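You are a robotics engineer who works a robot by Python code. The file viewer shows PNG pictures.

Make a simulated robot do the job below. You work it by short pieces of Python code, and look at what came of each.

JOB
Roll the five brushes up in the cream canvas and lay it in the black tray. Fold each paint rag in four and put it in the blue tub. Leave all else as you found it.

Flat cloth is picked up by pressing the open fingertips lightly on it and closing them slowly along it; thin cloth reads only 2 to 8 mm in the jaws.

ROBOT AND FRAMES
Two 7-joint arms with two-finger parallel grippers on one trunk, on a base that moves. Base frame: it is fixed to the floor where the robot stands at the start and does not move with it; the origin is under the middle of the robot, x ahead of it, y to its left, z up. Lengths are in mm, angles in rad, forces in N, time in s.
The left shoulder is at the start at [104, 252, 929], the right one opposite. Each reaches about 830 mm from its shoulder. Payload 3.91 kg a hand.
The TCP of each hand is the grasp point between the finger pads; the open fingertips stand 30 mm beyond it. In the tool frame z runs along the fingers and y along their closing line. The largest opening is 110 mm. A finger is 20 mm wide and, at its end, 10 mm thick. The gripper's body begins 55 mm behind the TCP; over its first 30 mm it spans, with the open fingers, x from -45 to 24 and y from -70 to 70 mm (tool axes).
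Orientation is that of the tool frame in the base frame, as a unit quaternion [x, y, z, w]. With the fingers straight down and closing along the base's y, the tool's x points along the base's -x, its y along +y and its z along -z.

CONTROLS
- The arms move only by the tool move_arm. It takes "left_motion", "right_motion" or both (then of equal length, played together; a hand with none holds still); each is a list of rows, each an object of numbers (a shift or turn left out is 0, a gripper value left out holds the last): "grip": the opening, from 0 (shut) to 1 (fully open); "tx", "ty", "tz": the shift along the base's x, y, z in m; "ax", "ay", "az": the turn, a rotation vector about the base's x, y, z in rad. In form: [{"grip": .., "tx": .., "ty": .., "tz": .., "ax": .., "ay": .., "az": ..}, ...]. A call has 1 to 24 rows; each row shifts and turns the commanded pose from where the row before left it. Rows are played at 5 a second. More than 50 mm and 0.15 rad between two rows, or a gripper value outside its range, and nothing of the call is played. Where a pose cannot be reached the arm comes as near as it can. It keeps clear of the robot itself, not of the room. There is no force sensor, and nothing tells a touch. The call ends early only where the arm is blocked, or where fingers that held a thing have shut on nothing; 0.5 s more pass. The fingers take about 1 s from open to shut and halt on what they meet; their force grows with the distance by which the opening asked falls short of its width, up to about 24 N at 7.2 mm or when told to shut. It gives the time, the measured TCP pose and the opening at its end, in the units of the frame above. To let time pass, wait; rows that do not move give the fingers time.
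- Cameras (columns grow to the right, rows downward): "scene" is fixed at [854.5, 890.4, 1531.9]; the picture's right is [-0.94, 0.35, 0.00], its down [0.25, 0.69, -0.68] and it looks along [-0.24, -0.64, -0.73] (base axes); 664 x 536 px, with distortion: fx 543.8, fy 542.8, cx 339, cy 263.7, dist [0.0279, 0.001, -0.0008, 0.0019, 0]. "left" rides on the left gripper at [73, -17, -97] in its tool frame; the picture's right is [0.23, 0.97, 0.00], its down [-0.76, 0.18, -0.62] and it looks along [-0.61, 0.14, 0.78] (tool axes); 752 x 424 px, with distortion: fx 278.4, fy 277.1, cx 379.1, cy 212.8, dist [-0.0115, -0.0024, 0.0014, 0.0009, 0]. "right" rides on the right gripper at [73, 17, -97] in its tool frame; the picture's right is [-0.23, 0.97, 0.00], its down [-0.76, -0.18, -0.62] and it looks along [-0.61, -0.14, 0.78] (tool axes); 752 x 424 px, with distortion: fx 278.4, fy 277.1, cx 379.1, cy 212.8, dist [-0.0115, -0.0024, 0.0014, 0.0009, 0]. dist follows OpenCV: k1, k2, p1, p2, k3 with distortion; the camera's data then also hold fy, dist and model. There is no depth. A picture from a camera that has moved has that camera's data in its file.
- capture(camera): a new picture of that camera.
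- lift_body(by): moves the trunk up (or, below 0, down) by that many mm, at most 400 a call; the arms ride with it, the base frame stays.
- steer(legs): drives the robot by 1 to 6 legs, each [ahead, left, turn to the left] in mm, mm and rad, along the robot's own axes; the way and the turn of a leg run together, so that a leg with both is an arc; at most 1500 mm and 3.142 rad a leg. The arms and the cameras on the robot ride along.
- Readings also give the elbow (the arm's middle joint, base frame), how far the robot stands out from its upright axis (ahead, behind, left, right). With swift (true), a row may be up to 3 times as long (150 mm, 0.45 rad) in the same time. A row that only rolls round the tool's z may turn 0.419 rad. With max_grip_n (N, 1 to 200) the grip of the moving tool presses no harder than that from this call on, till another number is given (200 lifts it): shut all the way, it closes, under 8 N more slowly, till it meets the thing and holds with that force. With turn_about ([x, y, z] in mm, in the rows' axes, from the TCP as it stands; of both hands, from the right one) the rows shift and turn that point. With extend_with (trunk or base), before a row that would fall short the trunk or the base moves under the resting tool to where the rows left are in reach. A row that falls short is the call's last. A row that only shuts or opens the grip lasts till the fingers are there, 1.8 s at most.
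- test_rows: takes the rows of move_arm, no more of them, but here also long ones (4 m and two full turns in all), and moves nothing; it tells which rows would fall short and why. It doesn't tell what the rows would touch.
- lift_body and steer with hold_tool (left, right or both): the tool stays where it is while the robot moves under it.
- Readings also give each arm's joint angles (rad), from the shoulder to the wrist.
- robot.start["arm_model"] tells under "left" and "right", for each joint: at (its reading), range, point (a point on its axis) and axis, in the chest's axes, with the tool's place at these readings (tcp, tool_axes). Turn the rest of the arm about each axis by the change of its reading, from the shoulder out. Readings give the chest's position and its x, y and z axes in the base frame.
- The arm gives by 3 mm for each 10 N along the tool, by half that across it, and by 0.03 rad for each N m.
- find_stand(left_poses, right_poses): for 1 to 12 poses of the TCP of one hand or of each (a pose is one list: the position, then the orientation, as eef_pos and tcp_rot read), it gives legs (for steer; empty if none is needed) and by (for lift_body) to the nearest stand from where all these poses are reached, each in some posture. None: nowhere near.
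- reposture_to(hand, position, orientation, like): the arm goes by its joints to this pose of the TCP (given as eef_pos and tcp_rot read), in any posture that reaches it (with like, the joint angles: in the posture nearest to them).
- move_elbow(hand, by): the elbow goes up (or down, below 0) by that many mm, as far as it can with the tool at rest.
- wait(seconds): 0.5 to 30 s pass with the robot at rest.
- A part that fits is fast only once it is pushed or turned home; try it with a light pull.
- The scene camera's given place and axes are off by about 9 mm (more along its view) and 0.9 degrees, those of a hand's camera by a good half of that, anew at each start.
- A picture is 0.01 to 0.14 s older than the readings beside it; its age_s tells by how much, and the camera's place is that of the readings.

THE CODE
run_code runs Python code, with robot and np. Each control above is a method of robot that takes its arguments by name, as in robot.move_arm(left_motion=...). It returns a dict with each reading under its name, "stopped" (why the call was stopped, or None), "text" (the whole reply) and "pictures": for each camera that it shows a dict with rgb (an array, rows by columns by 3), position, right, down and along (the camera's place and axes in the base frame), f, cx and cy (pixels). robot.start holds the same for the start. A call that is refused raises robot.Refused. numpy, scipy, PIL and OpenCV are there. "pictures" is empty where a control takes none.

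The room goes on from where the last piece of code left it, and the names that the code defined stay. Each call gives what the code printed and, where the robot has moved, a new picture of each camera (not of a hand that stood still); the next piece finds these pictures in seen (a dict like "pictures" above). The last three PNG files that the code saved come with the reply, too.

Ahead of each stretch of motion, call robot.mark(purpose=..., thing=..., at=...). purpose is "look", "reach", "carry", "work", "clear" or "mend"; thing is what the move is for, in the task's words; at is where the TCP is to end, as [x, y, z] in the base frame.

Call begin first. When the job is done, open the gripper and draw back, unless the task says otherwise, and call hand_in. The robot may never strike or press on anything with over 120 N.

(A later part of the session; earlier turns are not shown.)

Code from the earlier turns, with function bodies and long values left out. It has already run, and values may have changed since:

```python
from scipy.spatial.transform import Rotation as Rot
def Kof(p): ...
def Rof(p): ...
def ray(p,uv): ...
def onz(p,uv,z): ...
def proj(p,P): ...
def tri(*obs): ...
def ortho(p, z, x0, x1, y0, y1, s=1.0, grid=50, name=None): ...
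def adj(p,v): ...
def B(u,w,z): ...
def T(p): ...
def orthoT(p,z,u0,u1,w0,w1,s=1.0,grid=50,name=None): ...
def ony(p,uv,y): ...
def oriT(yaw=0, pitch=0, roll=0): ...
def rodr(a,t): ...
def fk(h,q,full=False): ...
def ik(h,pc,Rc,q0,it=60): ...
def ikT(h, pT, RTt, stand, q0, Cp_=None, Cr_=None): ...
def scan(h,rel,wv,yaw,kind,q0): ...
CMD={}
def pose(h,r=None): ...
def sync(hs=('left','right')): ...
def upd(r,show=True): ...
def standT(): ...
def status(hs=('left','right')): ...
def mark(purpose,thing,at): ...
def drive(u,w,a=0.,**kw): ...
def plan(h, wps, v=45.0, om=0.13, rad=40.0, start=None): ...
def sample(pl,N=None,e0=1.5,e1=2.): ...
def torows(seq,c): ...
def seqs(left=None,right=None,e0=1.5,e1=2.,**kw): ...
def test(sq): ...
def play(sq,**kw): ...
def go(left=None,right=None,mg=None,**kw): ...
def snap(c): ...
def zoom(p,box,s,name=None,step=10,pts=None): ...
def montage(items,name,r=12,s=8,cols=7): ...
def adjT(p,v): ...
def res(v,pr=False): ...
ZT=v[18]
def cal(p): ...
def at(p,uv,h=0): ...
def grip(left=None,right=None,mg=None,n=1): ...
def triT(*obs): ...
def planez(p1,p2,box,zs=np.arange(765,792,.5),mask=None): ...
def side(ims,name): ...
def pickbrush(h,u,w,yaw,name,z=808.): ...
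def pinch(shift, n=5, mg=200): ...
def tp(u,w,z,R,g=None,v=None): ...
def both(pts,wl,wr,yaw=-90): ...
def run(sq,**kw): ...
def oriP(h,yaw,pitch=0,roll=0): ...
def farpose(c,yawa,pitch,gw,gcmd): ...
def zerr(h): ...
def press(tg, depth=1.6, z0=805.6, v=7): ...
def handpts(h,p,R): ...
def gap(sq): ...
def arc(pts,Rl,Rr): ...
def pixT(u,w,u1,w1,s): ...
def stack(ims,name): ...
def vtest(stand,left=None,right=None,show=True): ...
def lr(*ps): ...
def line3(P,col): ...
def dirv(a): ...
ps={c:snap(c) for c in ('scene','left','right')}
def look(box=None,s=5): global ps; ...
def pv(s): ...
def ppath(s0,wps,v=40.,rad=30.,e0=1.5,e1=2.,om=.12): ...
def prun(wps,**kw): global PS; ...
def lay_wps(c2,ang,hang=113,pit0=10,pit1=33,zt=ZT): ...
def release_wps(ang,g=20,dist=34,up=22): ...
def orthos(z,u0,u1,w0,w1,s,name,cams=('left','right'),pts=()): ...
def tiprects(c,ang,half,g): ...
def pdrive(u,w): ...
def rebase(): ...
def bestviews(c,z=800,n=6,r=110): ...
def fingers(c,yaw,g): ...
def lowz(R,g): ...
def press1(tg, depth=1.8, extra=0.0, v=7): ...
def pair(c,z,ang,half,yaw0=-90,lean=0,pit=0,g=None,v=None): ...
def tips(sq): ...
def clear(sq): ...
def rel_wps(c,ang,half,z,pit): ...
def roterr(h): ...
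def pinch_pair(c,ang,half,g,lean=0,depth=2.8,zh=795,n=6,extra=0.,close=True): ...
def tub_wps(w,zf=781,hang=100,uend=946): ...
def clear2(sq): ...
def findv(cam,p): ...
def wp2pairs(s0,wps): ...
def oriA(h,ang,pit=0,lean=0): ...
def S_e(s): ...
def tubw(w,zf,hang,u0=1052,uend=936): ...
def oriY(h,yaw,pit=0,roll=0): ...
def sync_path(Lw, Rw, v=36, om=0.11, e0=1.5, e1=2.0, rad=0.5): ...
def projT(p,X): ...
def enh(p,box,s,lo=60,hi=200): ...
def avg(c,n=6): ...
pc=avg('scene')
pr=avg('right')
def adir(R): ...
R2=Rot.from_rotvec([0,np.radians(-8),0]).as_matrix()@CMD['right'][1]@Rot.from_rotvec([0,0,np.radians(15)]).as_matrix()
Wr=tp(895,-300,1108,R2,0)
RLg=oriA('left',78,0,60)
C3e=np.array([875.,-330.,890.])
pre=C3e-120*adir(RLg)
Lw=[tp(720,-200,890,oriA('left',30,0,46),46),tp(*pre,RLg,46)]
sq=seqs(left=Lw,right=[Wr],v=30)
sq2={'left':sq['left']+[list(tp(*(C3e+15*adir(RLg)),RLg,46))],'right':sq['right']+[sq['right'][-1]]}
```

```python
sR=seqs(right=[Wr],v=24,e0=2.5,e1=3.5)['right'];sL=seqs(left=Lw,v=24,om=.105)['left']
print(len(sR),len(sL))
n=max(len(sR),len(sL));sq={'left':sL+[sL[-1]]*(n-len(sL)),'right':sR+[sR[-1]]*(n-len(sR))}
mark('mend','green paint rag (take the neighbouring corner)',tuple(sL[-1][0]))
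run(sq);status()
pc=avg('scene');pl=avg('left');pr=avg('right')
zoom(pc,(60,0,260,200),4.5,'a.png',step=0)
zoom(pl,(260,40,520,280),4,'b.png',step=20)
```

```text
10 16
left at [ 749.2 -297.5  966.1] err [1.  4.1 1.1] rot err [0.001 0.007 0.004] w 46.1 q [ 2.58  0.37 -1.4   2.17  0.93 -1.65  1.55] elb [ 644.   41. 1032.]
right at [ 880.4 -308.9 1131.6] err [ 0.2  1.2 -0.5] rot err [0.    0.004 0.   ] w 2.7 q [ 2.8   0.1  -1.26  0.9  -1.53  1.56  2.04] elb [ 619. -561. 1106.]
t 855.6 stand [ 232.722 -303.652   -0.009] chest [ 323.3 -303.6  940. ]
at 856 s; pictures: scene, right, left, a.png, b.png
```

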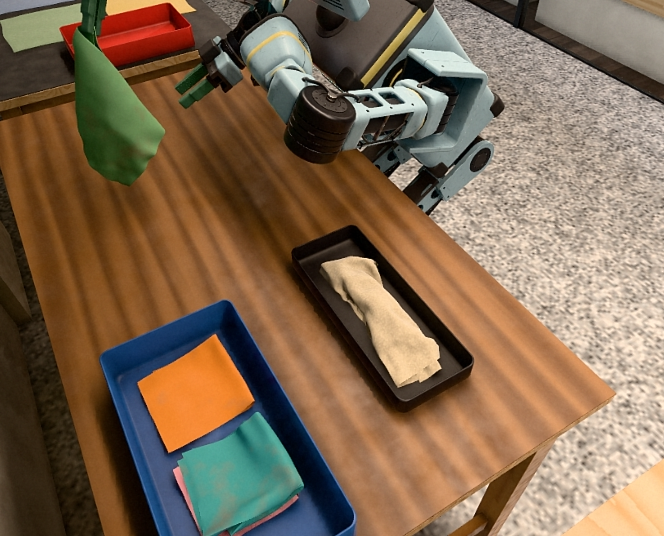

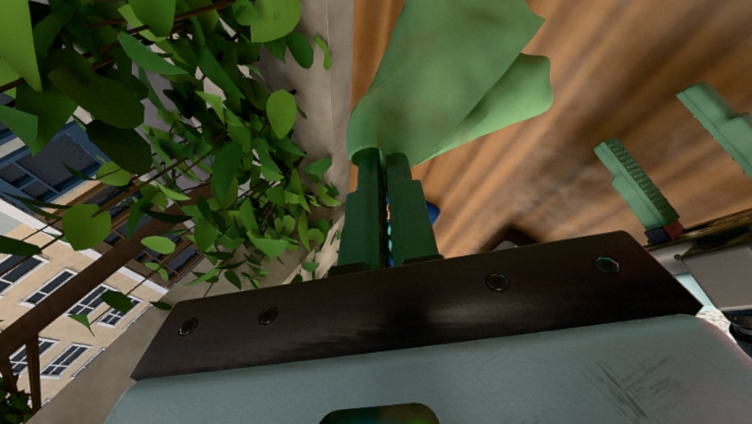

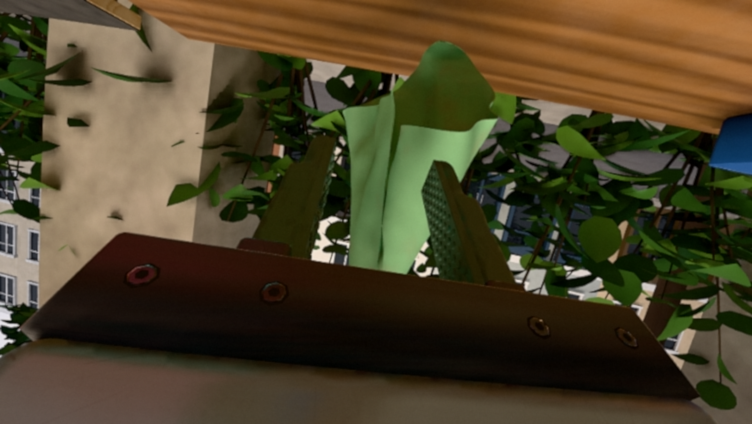

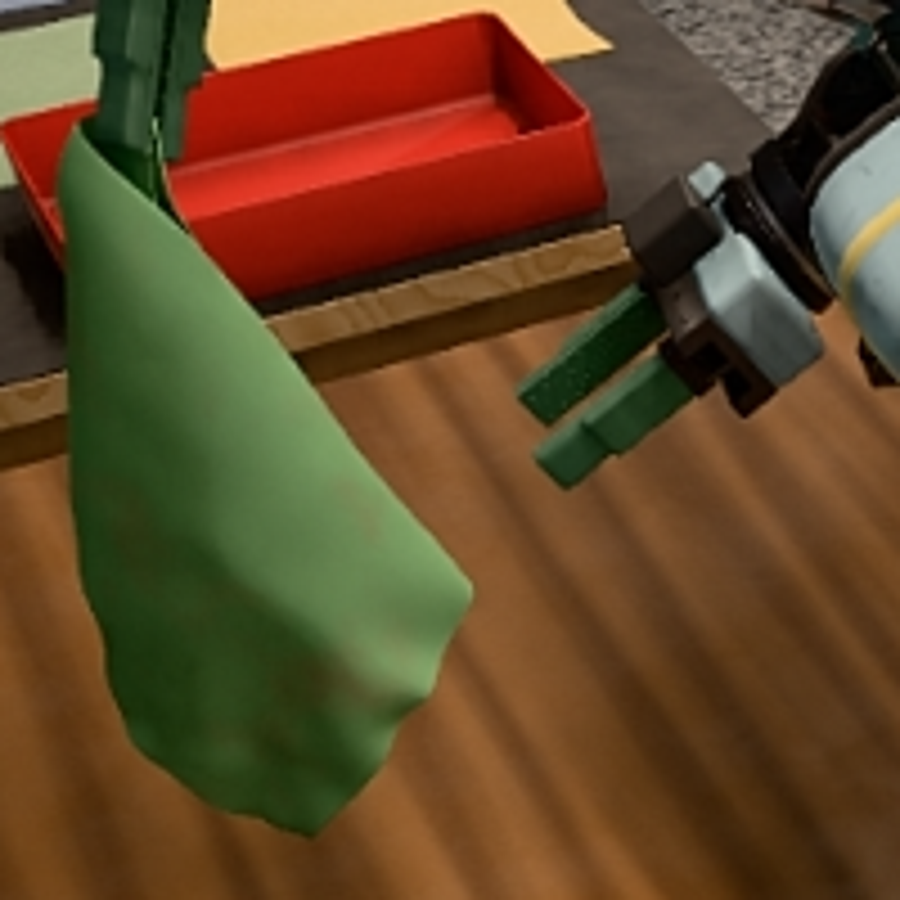

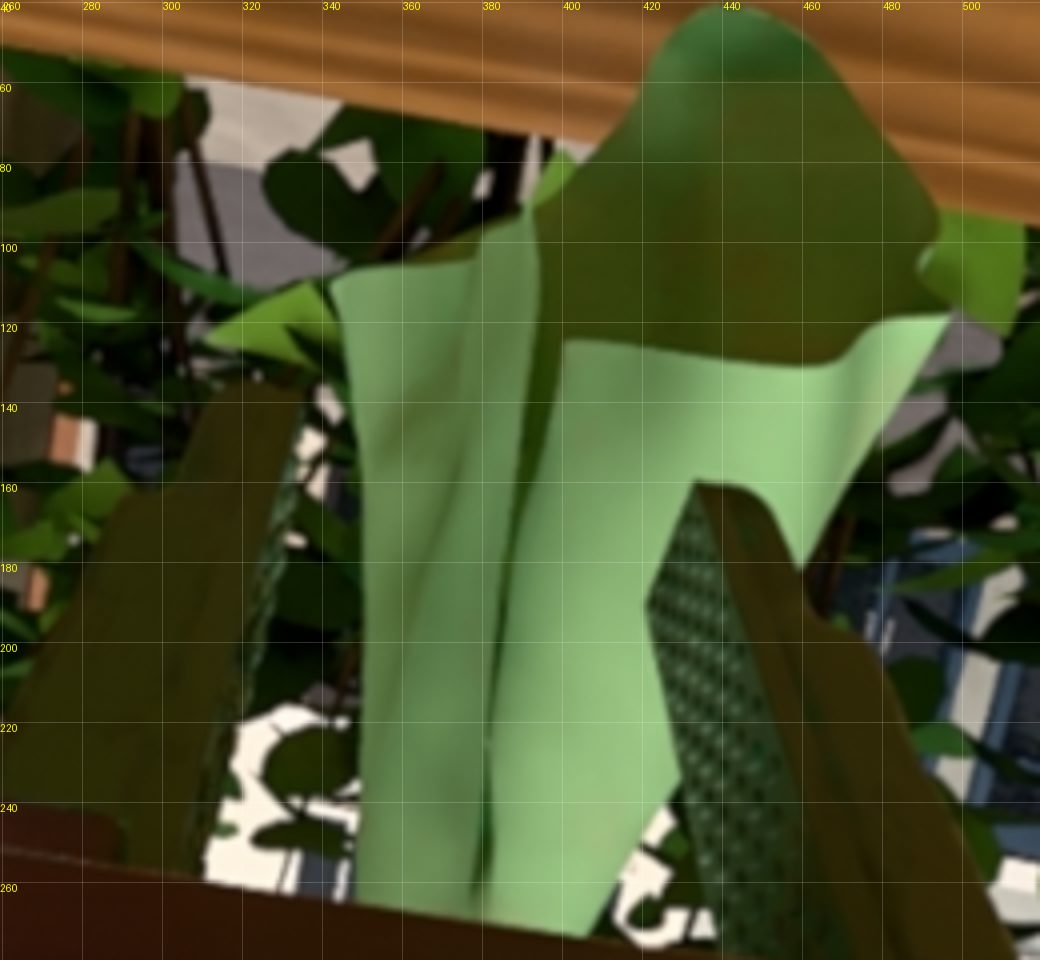

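```python
a=zoom(pl,(320,25,520,280),4,None,step=0).rotate(180)
b=zoom(pr,(420,0,580,160),4,None,step=20)
side([a,b],'a.png')
print('cornerA',triT((pl,(389,92)),(pr,(545,19))))
print('cornerA2',triT((pl,(342,109)),(pr,(545,19))))
print('cornerB',triT((pl,(400,124.5)),(pr,(519,53))),triT((pl,(400,124.5)),(pr,(550,58))))
print('lobe',triT((pl,(497,118)),(pc,(165,131))),triT((pl,(470,128)),(pc,(165,131))),triT((pl,(470,128)),(pr,(553,100))))
print('tip',triT((pl,(440,41)),(pc,(129,185.5))))
```

```text
cornerA (array([ 871.8, -316.5,  886. ]), [1.3, 1.3])
cornerA2 (array([ 865.9, -338.1,  912.6]), [14.7, 14.7])
cornerB (array([ 875.9, -298.9,  911. ]), [5.1, 5.1]) (array([ 851.4, -301.2,  914.2]), [1.1, 1.1])
lobe (array([ 825.8, -246.2,  912.1]), [10.5, 10.5]) (array([ 827.8, -256.2,  914.4]), [2.6, 2.6]) (array([ 828.5, -260. ,  909.3]), [6.1, 6.1])
tip (array([ 928.3, -282.3,  808.1]), [3.7, 3.7])
at 856 s; pictures: a.png
```

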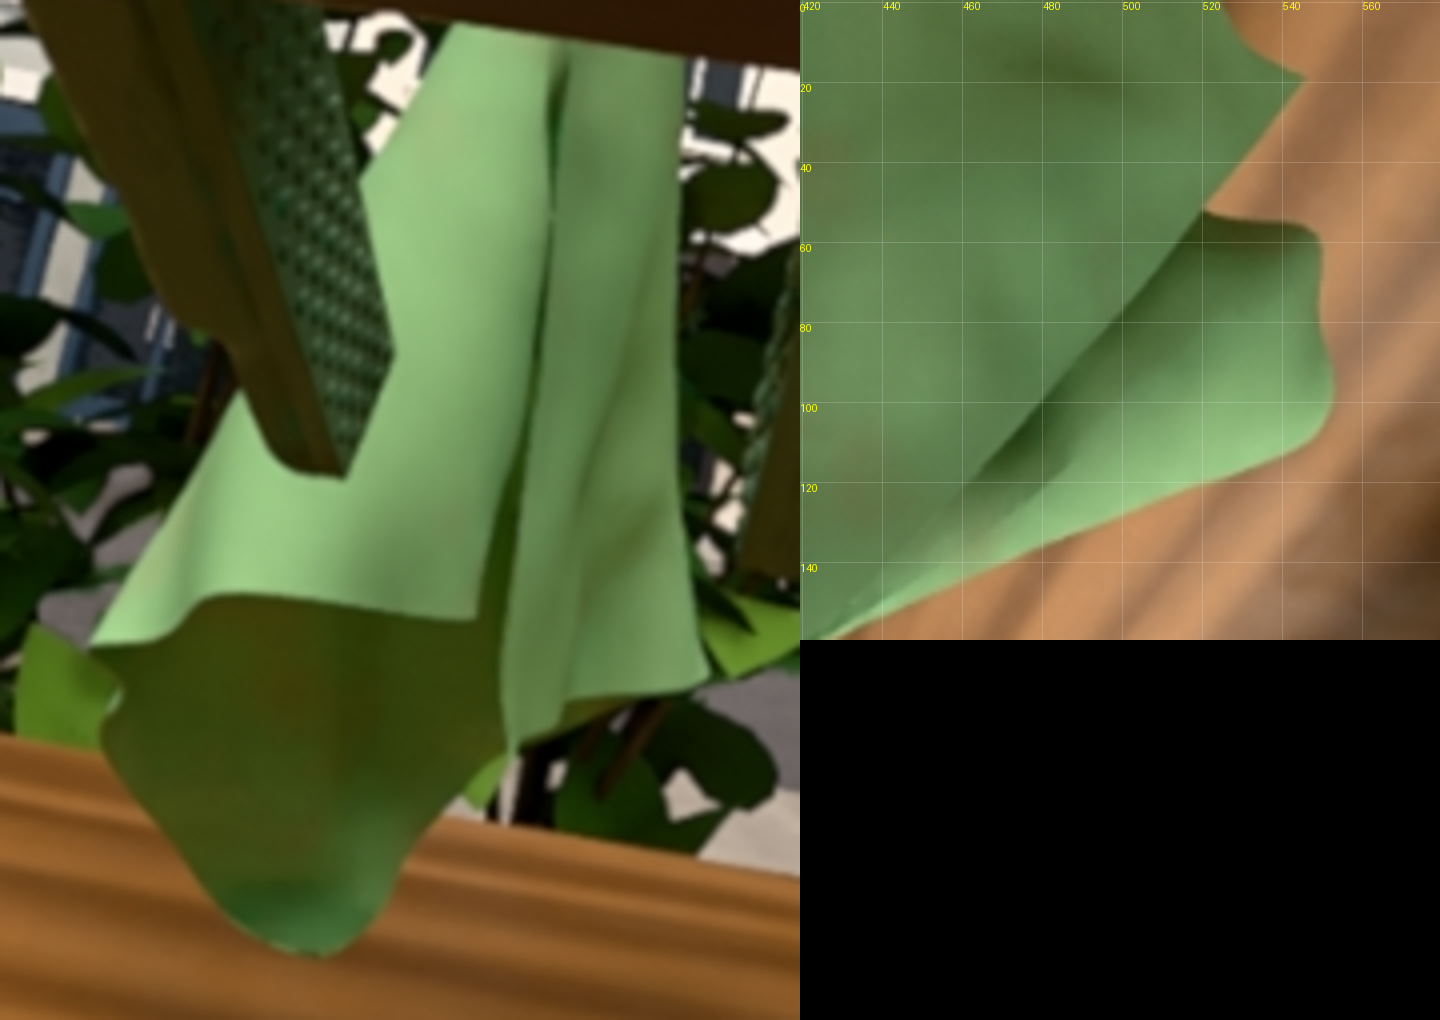

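```python
for uv in ((545,19),(533,13),(527,6),(525,0)): print(uv,at(pr,uv,887-ZT))
print(triT((pl,(378,104)),(pr,(526,3))),triT((pl,(380,96)),(pr,(532,12))))
for uv in ((520,52),(500,77),(470,112)): print('edge',uv,[at(pr,uv,z-ZT).tolist() for z in (930,980,1030)])
RLg=oriA('left',68,0,77);ad=adir(RLg);print(ad)
C3=np.array([872.,-316.5,886.]);tg=C3+22*ad+np.array([0,0,11.])+4*dirv(68+180).tolist().__class__([0])[0] if False else C3+22*ad+np.array([0,0,11.])
tg[:2]-=4*dirv(68)
Lw=[tp(*(tg-75*ad),RLg,34),tp(*tg,RLg,34,12)]
sq=seqs(left=Lw,v=20);print(tg,len(sq['left']),test(sq),gap(sq),clear(sq))
```

```text
(545, 19) [ 872.  -315.5  887. ]
(533, 13) [ 883.5 -316.6  887. ]
(527, 6) [ 890.8 -319.8  887. ]
(525, 0) [ 894.6 -323.2  887. ]
(array([ 891.5, -325.5,  892.4]), [2.3, 2.3]) (array([ 883.5, -322. ,  888.3]), [4.4, 4.4])
edge (520, 52) [[874.9, -302.2, 930.0], [871.2, -322.7, 980.0], [867.5, -343.2, 1030.0]]
edge (500, 77) [[880.5, -277.6, 930.0], [875.8, -302.7, 980.0], [871.0, -327.7, 1030.0]]
edge (470, 112) [[892.3, -233.3, 930.0], [885.4, -266.7, 980.0], [878.4, -300.0, 1030.0]]
[ 0.9   -0.374 -0.225]
[ 890.297 -328.434  892.051] 12 every row is in reach 127 {'table': 56, 'tray': 269, 'tub': 360}
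at 856 s; pictures: scene
```

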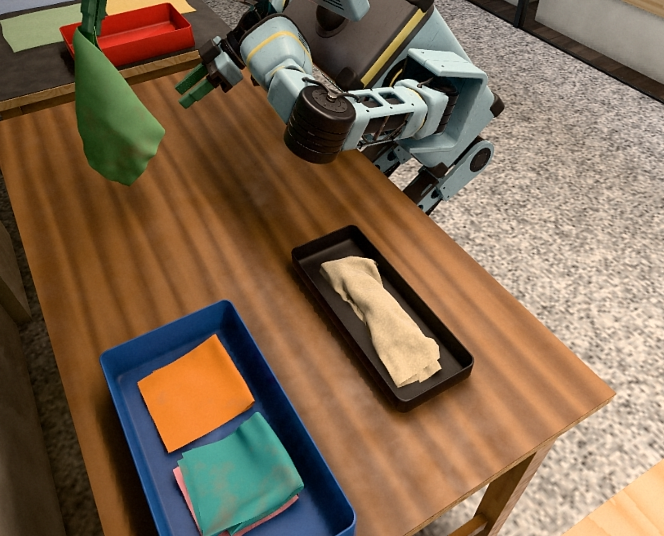

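```python
RLg=oriA('left',75,0,80);ad=adir(RLg)
tg=C3+23*ad+np.array([0,0,10.]);tg[:2]-=3*dirv(75);errL=np.array([1,4,1.])
sq=seqs(left=[tp(*(tg-58*ad-errL),RLg,34)],v=20);print(tg,len(sq['left']),test(sq),gap(sq),clear(sq))
mark('mend','green paint rag (take the neighbouring corner)',tuple(tg-30*ad))
run(sq);status(('left',))
pc=avg('scene');pl=avg('left');pr=avg('right')
side([zoom(pl,(280,40,520,280),3.2,None,step=0).rotate(180),zoom(pr,(460,0,700,200),3.2,None,step=20)],'b.png')
zoom(pc,(60,40,240,200),4.5,'a.png',step=0)
```

```text
[ 893.044 -325.473  892.006] 6 every row is in reach 126 {'table': 58, 'tray': 293, 'tub': 378}
left at [ 809.6 -302.2  907.1] err [1.  4.1 0.8] rot err [-0.002  0.004 -0.001] w 34.0 q [ 2.42  0.42 -1.68  2.17  0.26 -1.46  1.68] elb [653.  54. 974.]
t 857.1 stand [ 232.722 -303.652   -0.009] chest [ 323.1 -303.3  941.3]
at 858 s; pictures: scene, left, b.png, a.png
```

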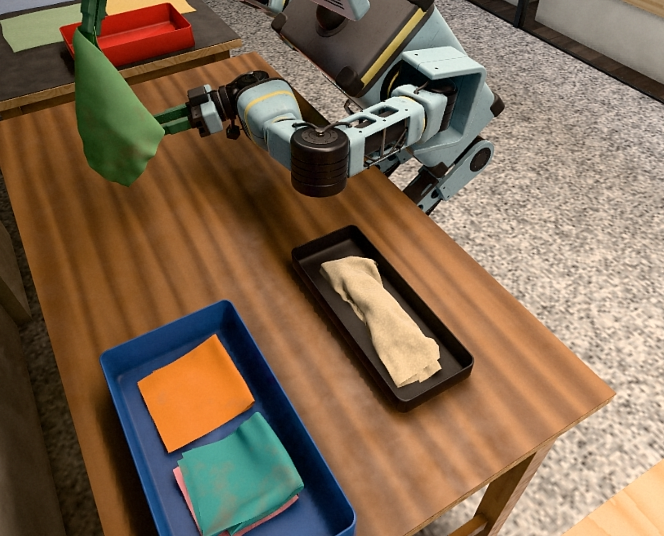

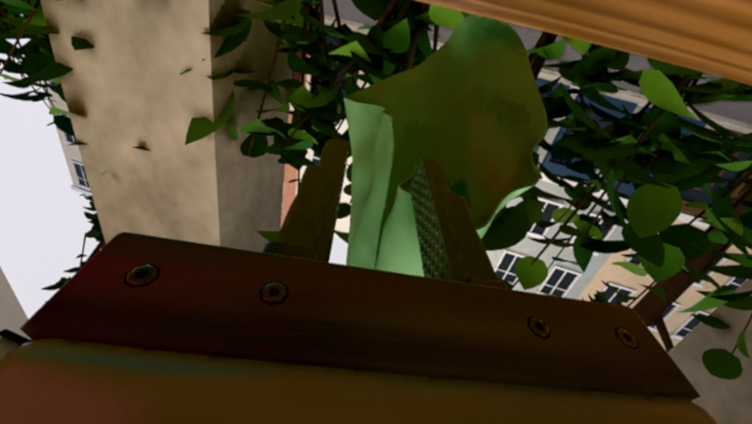

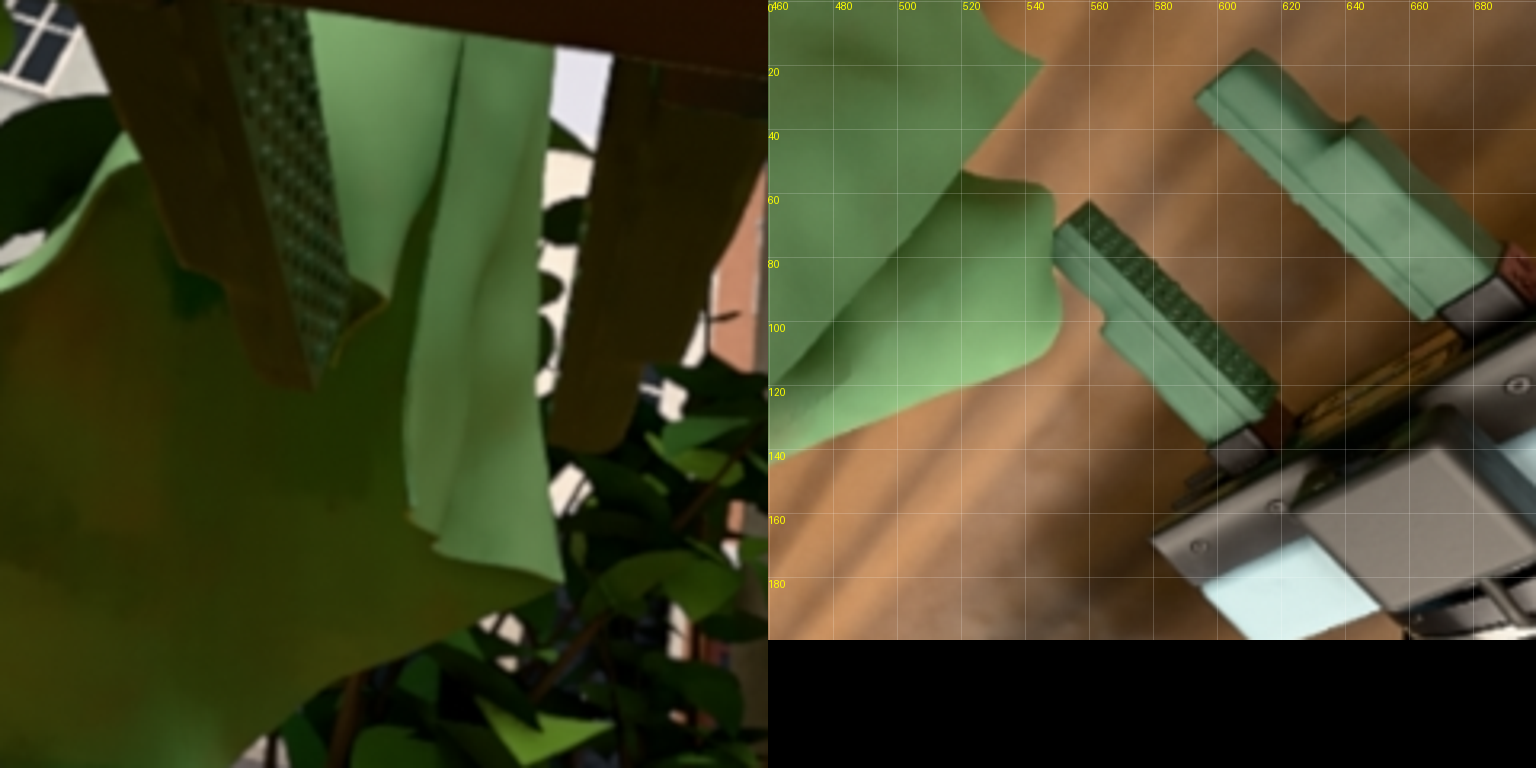

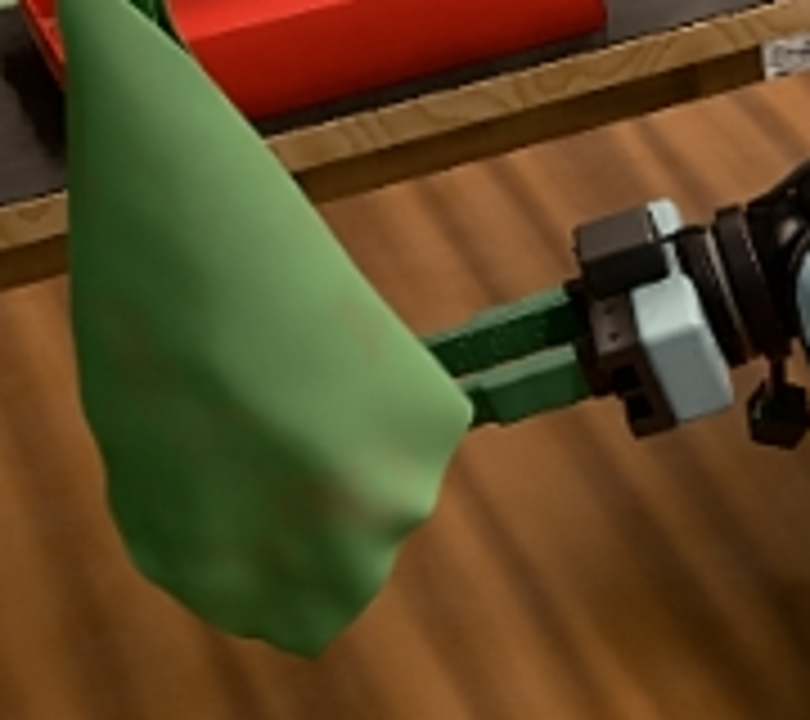

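```python
sq=seqs(left=[tp(*(tg-35*ad-errL+[0,0,-4]),RLg,32),tp(*(tg+1*ad-errL+[0,0,0]),RLg,30)],v=14);print(len(sq['left']),test(sq))
run(sq);status(('left',))
pl=avg('left');pr=avg('right')
side([zoom(pl,(280,40,520,280),3.2,None,step=0).rotate(180),zoom(pr,(430,0,670,200),3.2,None,step=20)],'b.png')
```

```text
6 every row is in reach
left at [ 865.9 -317.8  896.7] err [1.3 4.  0.7] rot err [-0.002  0.004 -0.001] w 30.9 q [ 2.38  0.37 -1.69  1.96  0.23 -1.3   1.64] elb [660.  38. 963.]
t 859.4 stand [ 232.722 -303.652   -0.009] chest [ 322.9 -303.3  941.8]
at 860 s; pictures: scene, left, b.png
```

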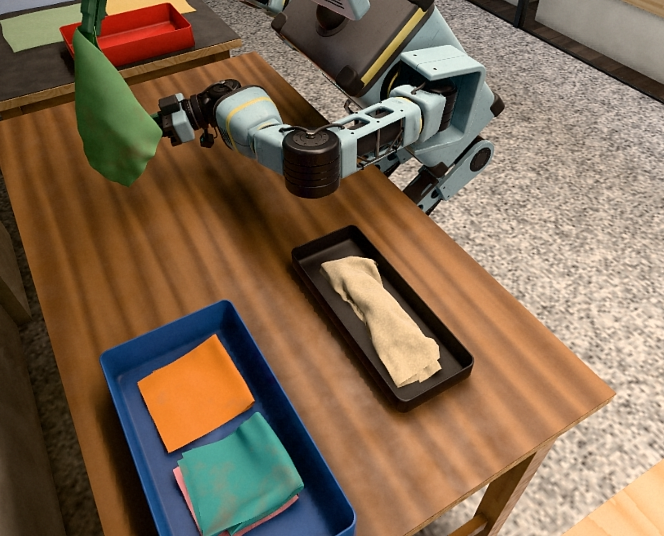

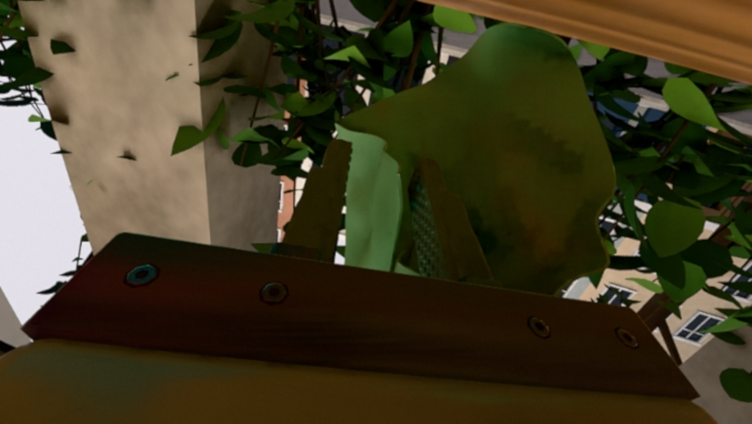

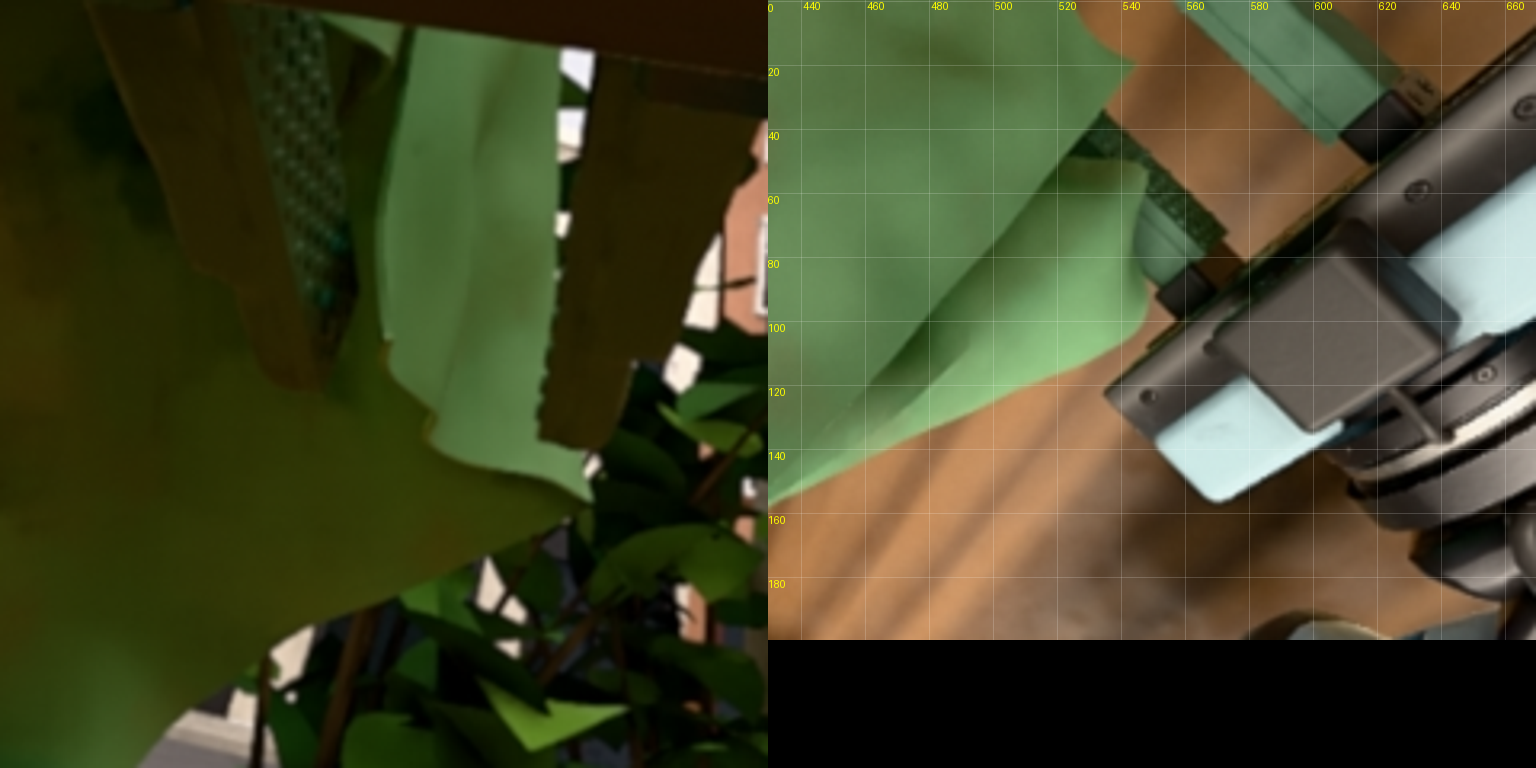

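```python
pinch({'left':3*ad},n=4);status()
pl=avg('left');pr=avg('right')
side([zoom(pl,(280,40,520,280),3.2,None,step=0).rotate(180),zoom(pr,(430,0,670,200),3.2,None,step=20)],'b.png')
```

```text
left at [ 867.7 -318.9  896.7] err [0.3 3.7 1.2] rot err [-0.002  0.004 -0.001] w 2.2 q [ 2.38  0.36 -1.69  1.95  0.23 -1.29  1.64] elb [661.  38. 963.]
right at [ 880.4 -308.9 1131.6] err [ 0.2  1.2 -0.5] rot err [0.    0.004 0.   ] w 2.7 q [ 2.8   0.1  -1.26  0.91 -1.53  1.56  2.04] elb [ 619. -562. 1107.]
t 866.1 stand [ 232.722 -303.652   -0.009] chest [ 322.9 -303.3  941.8]
at 866 s; pictures: scene, left, b.png
```

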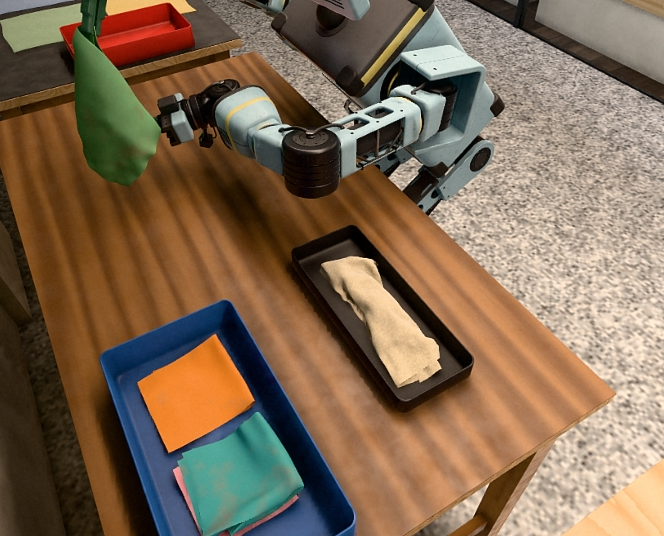

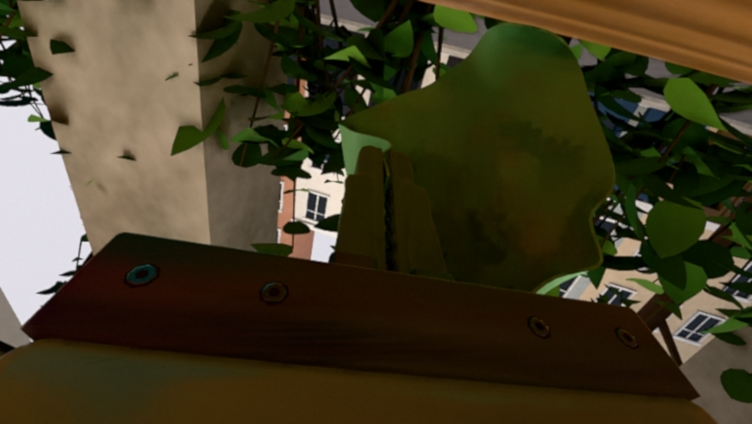

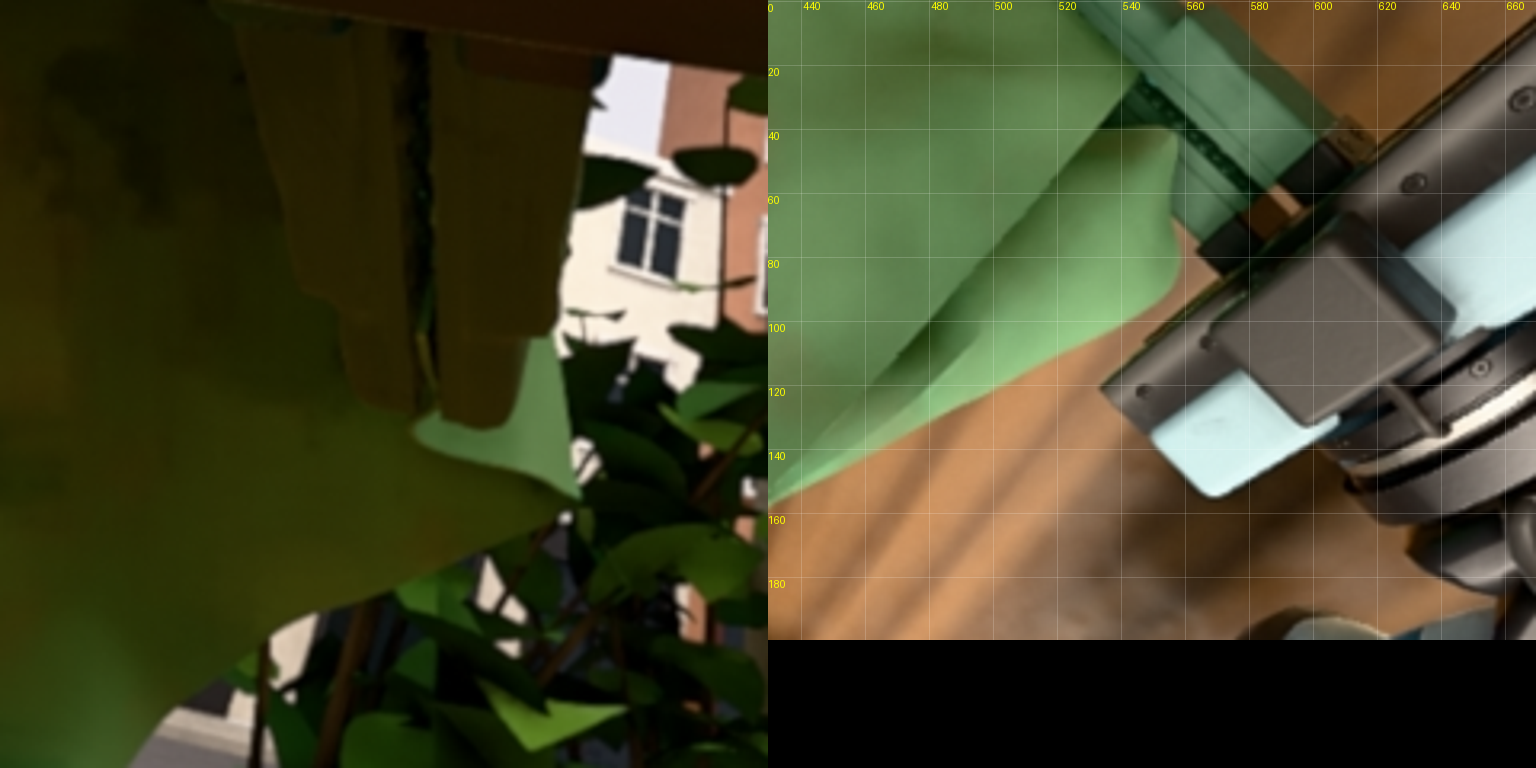

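```python
def oriW(h,ang,taz,tilt):
    ax=np.r_[dirv(taz+90),0]
    return Rot.from_rotvec(ax*np.radians(tilt)).as_matrix()@oriA(h,ang)
Rn=CMD['right'][1];zt=-Rn[:,2];taz=np.degrees(np.arctan2(zt[1],zt[0]));tl=np.degrees(np.arccos(zt[2]))
R0v=Rot.from_rotvec(np.r_[dirv(taz+90),0]*np.radians(-tl)).as_matrix()@Rn
print(taz,tl,np.degrees(Rot.from_matrix(R0v@oriA('right',0).T).as_rotvec()))
Lw=[tp(792,-337,914,oriA('left',80,0,64)),tp(700,-352,975,oriA('left',76,0,42)),tp(630,-368,1056,oriA('left',58,0,26))]
Rw=[tp(882,-325,1100,oriW('right',-166,-128,32)),tp(866,-390,1084,oriW('right',-175,-105,26)),tp(806,-478,1062,oriW('right',-188,-90,22))]
sq=sync_path(Lw,Rw,v=28,om=.1);print(len(sq['left']),test(sq),gap(sq),clear(sq),np.round(tips(sq)))
```

```text
-145.77393465754395 36.70646591317646 [  -0.136   -0.029 -155.496]
14 left hand would fall short: row 9, 10, 11, 12, 13, 14 (row 9: the arm would meet the robot's body; short by 11.0 mm and 0.035 rad; the last pose is in reach with the trunk moved by 100.0 mm; with extend_with the robot looks for a place from which the rows are in reach) 135 {'table': 53, 'tray': 309, 'tub': 382} [217. 211. 207. 203. 200. 197. 195. 194. 194. 194. 195. 199. 205. 208.]
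at 866 s; pictures: scene
```

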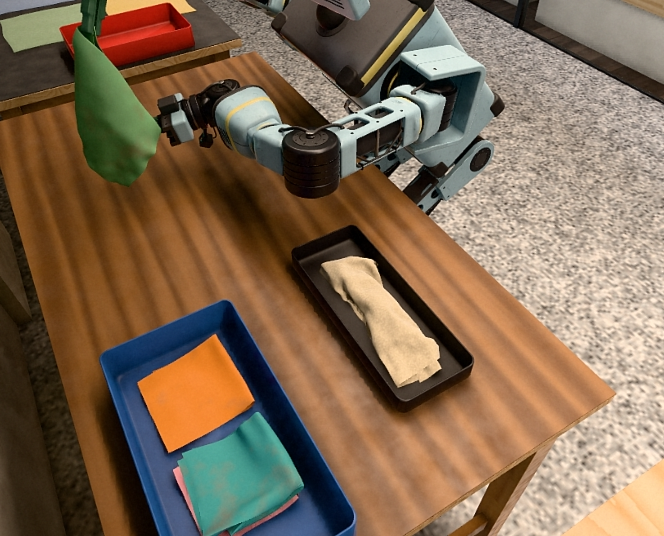

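```python
def mkpair(c,z,ang,half,pl_,ll,rang,rtaz,rtilt):
    n=dirv(ang+90);c=np.array(c,float)
    return tp(*(c+half*n),z,oriA('left',ang,pl_,ll),0),tp(*(c-half*n),z,oriW('right',rang,rtaz,rtilt),0)
def tryit(ang,c0,ll=14,show=True):
    d=dirv(ang);c0=np.array(c0,float);ra=max(ang+90-360,-198)
    P=[mkpair(c0,1052,ang,105,0,ll,ra,-100,20),mkpair(c0+100*d,945,ang,105,12,ll*.6,ra,-110,15),mkpair(c0+215*d,832,ang,105,28,3,ra,-120,12),mkpair(c0+270*d,790,ang,105,38,0,ra,-120,12)]
    L=[tp(800,-335,914,oriA('left',78,0,62),0),tp(*((P[0][0][0][:2]+[800,-335])/2+[-10,0]),985,oriA('left',(78+ang)/2,0,38),0)]+[p[0] for p in P]
    R=[tp(885,-325,1100,oriW('right',-166,-128,32),0),tp(*((P[0][1][0][:2]+[885,-325])/2+[15,0]),1084,oriW('right',-180,-110,26),0)]+[p[1] for p in P]
    sq={'left':[list(w) for w in L],'right':[list(w) for w in R]}
    print(ang,c0,gap(sq),clear(sq),test(sq)[:330]);return L,R
for ang,c0 in ((55,(740,-440)),(65,(760,-450)),(75,(770,-450)),(85,(780,-440)),(70,(745,-400))): tryit(ang,c0)
```

```text
55 [ 740. -440.] 87 {'table': 35, 'tray': 140, 'tub': 165} left hand would fall short: row 3 (row 3: the arm would meet the robot's body; short by 57.0 mm and 0.279 rad; another posture of the arm reaches the last pose; with extend_with the robot looks for a place from which the rows are in reach)
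right hand would fall short: row 6 (row 6: the arm would meet the robot's body; short by 5
65 [ 760. -450.] 88 {'table': 35, 'tray': 131, 'tub': 166} left hand would fall short: row 3 (row 3: the arm would meet the robot's body; short by 63.0 mm and 0.297 rad; another posture of the arm reaches the last pose; with extend_with the robot looks for a place from which the rows are in reach)
right hand would fall short: row 6 (row 6: the arm would meet the robot's body; short by 6
75 [ 770. -450.] 88 {'table': 35, 'tray': 100, 'tub': 180} left hand would fall short: row 3, 4 (row 3: the arm would meet the robot's body; short by 77.0 mm and 0.332 rad; another posture of the arm reaches the last pose; with extend_with the robot looks for a place from which the rows are in reach)
right hand would fall short: row 6 (row 6: the arm would meet the robot's body; short b
85 [ 780. -440.] 83 {'table': 35, 'tray': 98, 'tub': 200} left hand would fall short: row 3, 4 (row 3: the arm would meet the robot's body; short by 80.0 mm and 0.349 rad; another posture of the arm reaches the last pose; with extend_with the robot looks for a place from which the rows are in reach)
right hand would fall short: row 6 (row 6: the arm would meet the robot's body; short b
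70 [ 745. -400.] 89 {'table': 35, 'tray': 63, 'tub': 137} left hand would fall short: row 3, 4 (row 3: the arm would meet the robot's body; short by 80.0 mm and 0.367 rad; another posture of the arm reaches the last pose; with extend_with the robot looks for a place from which the rows are in reach)
right hand would fall short: row 5, 6 (row 5: the arm would meet the robot's body; shor
at 866 s; pictures: scene
```

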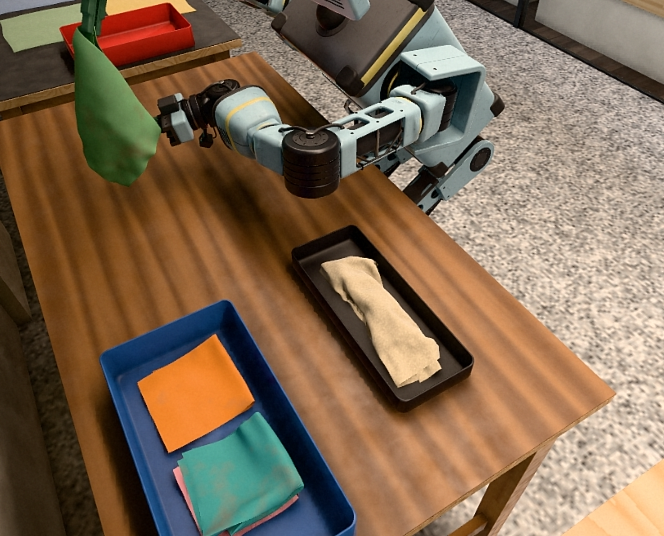

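```python
Lw=[tp(795,-330,918,oriA('left',78,0,62)),tp(745,-275,990,oriA('left',48,-4,38)),tp(790,-203,1056,oriA('left',12,-14,10))]
Rw=[tp(890,-328,1100,oriW('right',-166,-130,34)),tp(872,-392,1078,oriW('right',-180,-125,28)),tp(834,-408,1056,oriW('right',-195,-130,24))]
sq=sync_path(Lw,Rw,v=28,om=.11);print(len(sq['left']),test(sq),gap(sq),clear(sq),np.round(tips(sq)))
```

```text
19 every row is in reach 118 {'table': 53, 'tray': 309, 'tub': 381} [217. 209. 205. 199. 193. 189. 185. 183. 182. 182. 182. 183. 184. 186. 189. 194. 201. 207. 210.]
at 866 s; pictures: scene
```

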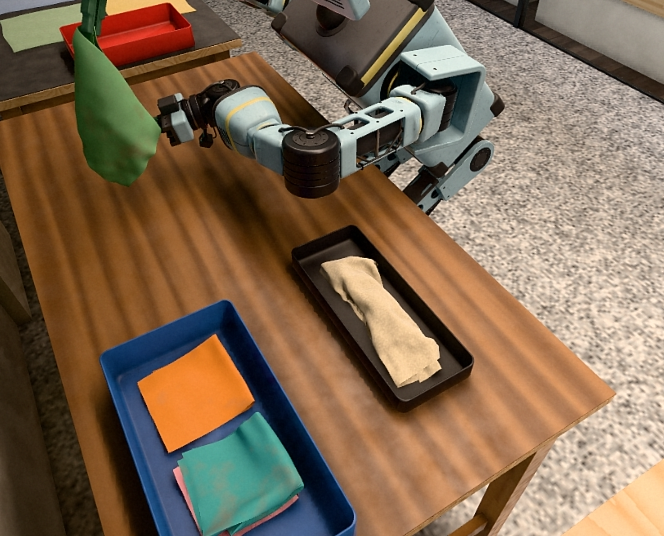

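```python
Lw=[tp(785,-330,912,oriA('left',78,0,62)),tp(728,-272,985,oriA('left',52,-4,38)),tp(762,-214,1056,oriA('left',26,-10,14))]
Rw=[tp(892,-328,1102,oriW('right',-166,-130,34)),tp(882,-388,1080,oriW('right',-180,-125,28)),tp(855,-403,1056,oriW('right',-194,-130,24))]
sq=sync_path(Lw,Rw,v=26,om=.10);print(len(sq['left']),test(sq),gap(sq),clear(sq),np.round(tips(sq)))
assert max(tips(sq))<219
mark('mend','green paint rag (spread it between two corners)',(808,-308,1085))
run(sq);status()
pc=avg('scene');pl=avg('left');pr=avg('right')
zoom(pc,(70,0,270,220),4.2,'a.png',step=0)
```

```text
18 every row is in reach 121 {'table': 52, 'tray': 308, 'tub': 381} [218. 213. 211. 210. 207. 204. 202. 201. 201. 201. 202. 202. 202. 202. 202. 205. 209. 211.]
left at [ 755.3 -206.4 1085.9] err [0.8 3.2 1.2] rot err [ 0.001 -0.001 -0.004] w 2.2 q [ 2.76  0.41 -1.19  1.47  1.83 -1.92  0.05] elb [ 613.   55. 1089.]
right at [ 847.  -409.6 1083.1] err [-0.1  2.7 -0.3] rot err [0.003 0.004 0.005] w 2.7 q [ 2.71  0.36 -1.25  1.14 -1.35  1.74  2.72] elb [ 621. -649. 1079.]
t 870.1 stand [ 232.623 -303.634   -0.009] chest [ 322.5 -303.5  942.6]
at 873 s; pictures: scene, right, left, a.png
```

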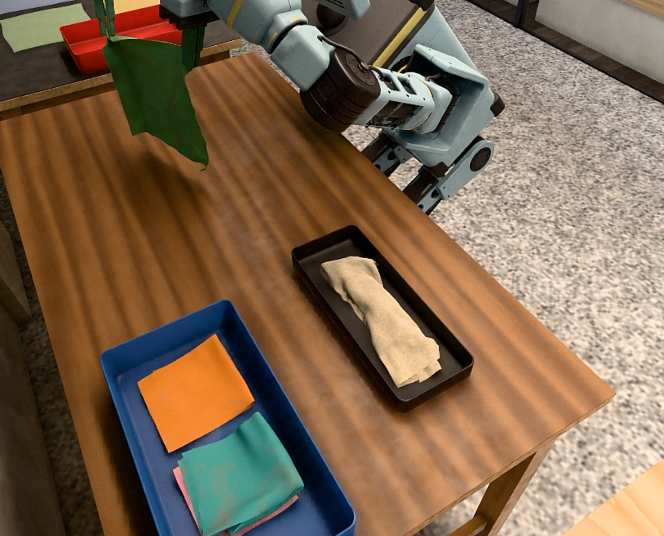

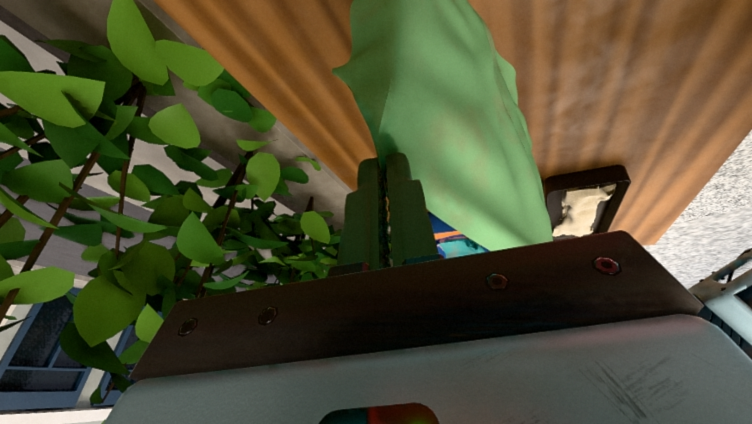

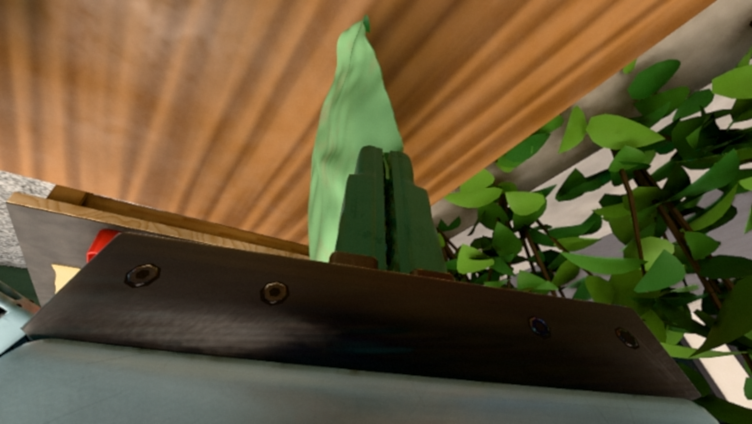

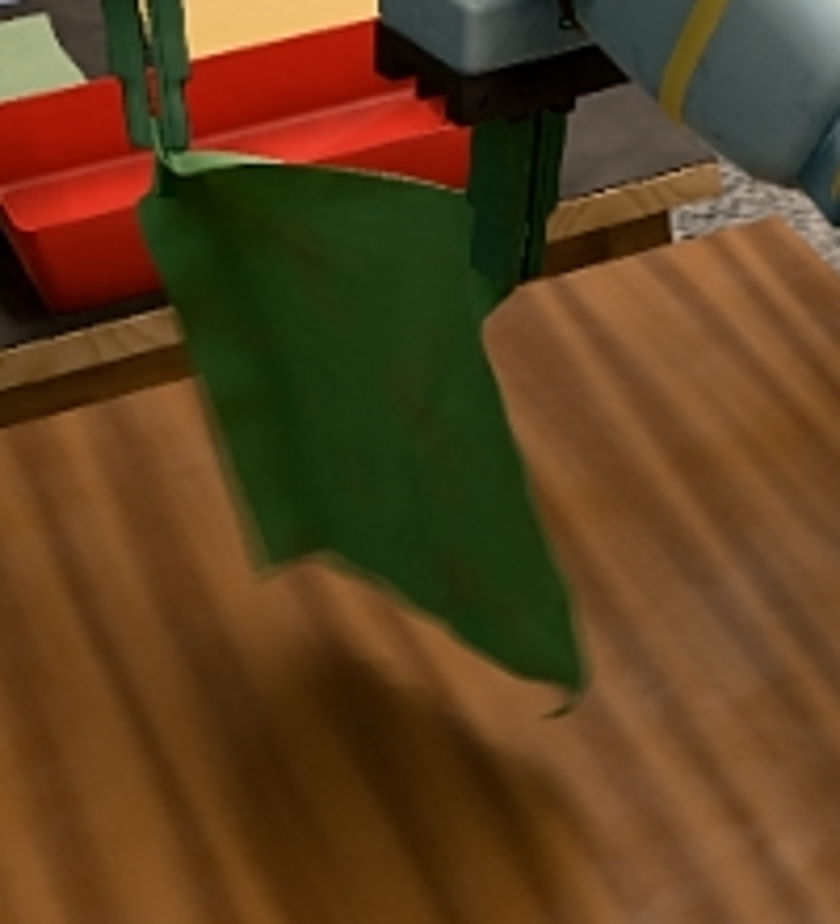

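```python
look()
side([zoom(ps['scene'],(90,10,230,185),5,None,step=10),zoom(ps['right'],(300,0,480,220),4,None,step=20)],'a.png')
print('rb',triT((ps['scene'],(132,137)),(ps['right'],(333,70))))
print('lb',triT((ps['scene'],(201,170)),(ps['left'],(369,30))),triT((ps['scene'],(209,164)),(ps['left'],(366,17))))
```

```text
rb (array([ 909.7, -367.3,  874.3]), [32.9, 32.9])
lb (array([ 787.7, -219.7,  829.7]), [1.1, 1.1]) (array([ 772.3, -207.7,  846.9]), [2.0, 2.0])
at 873 s; pictures: a.png
```

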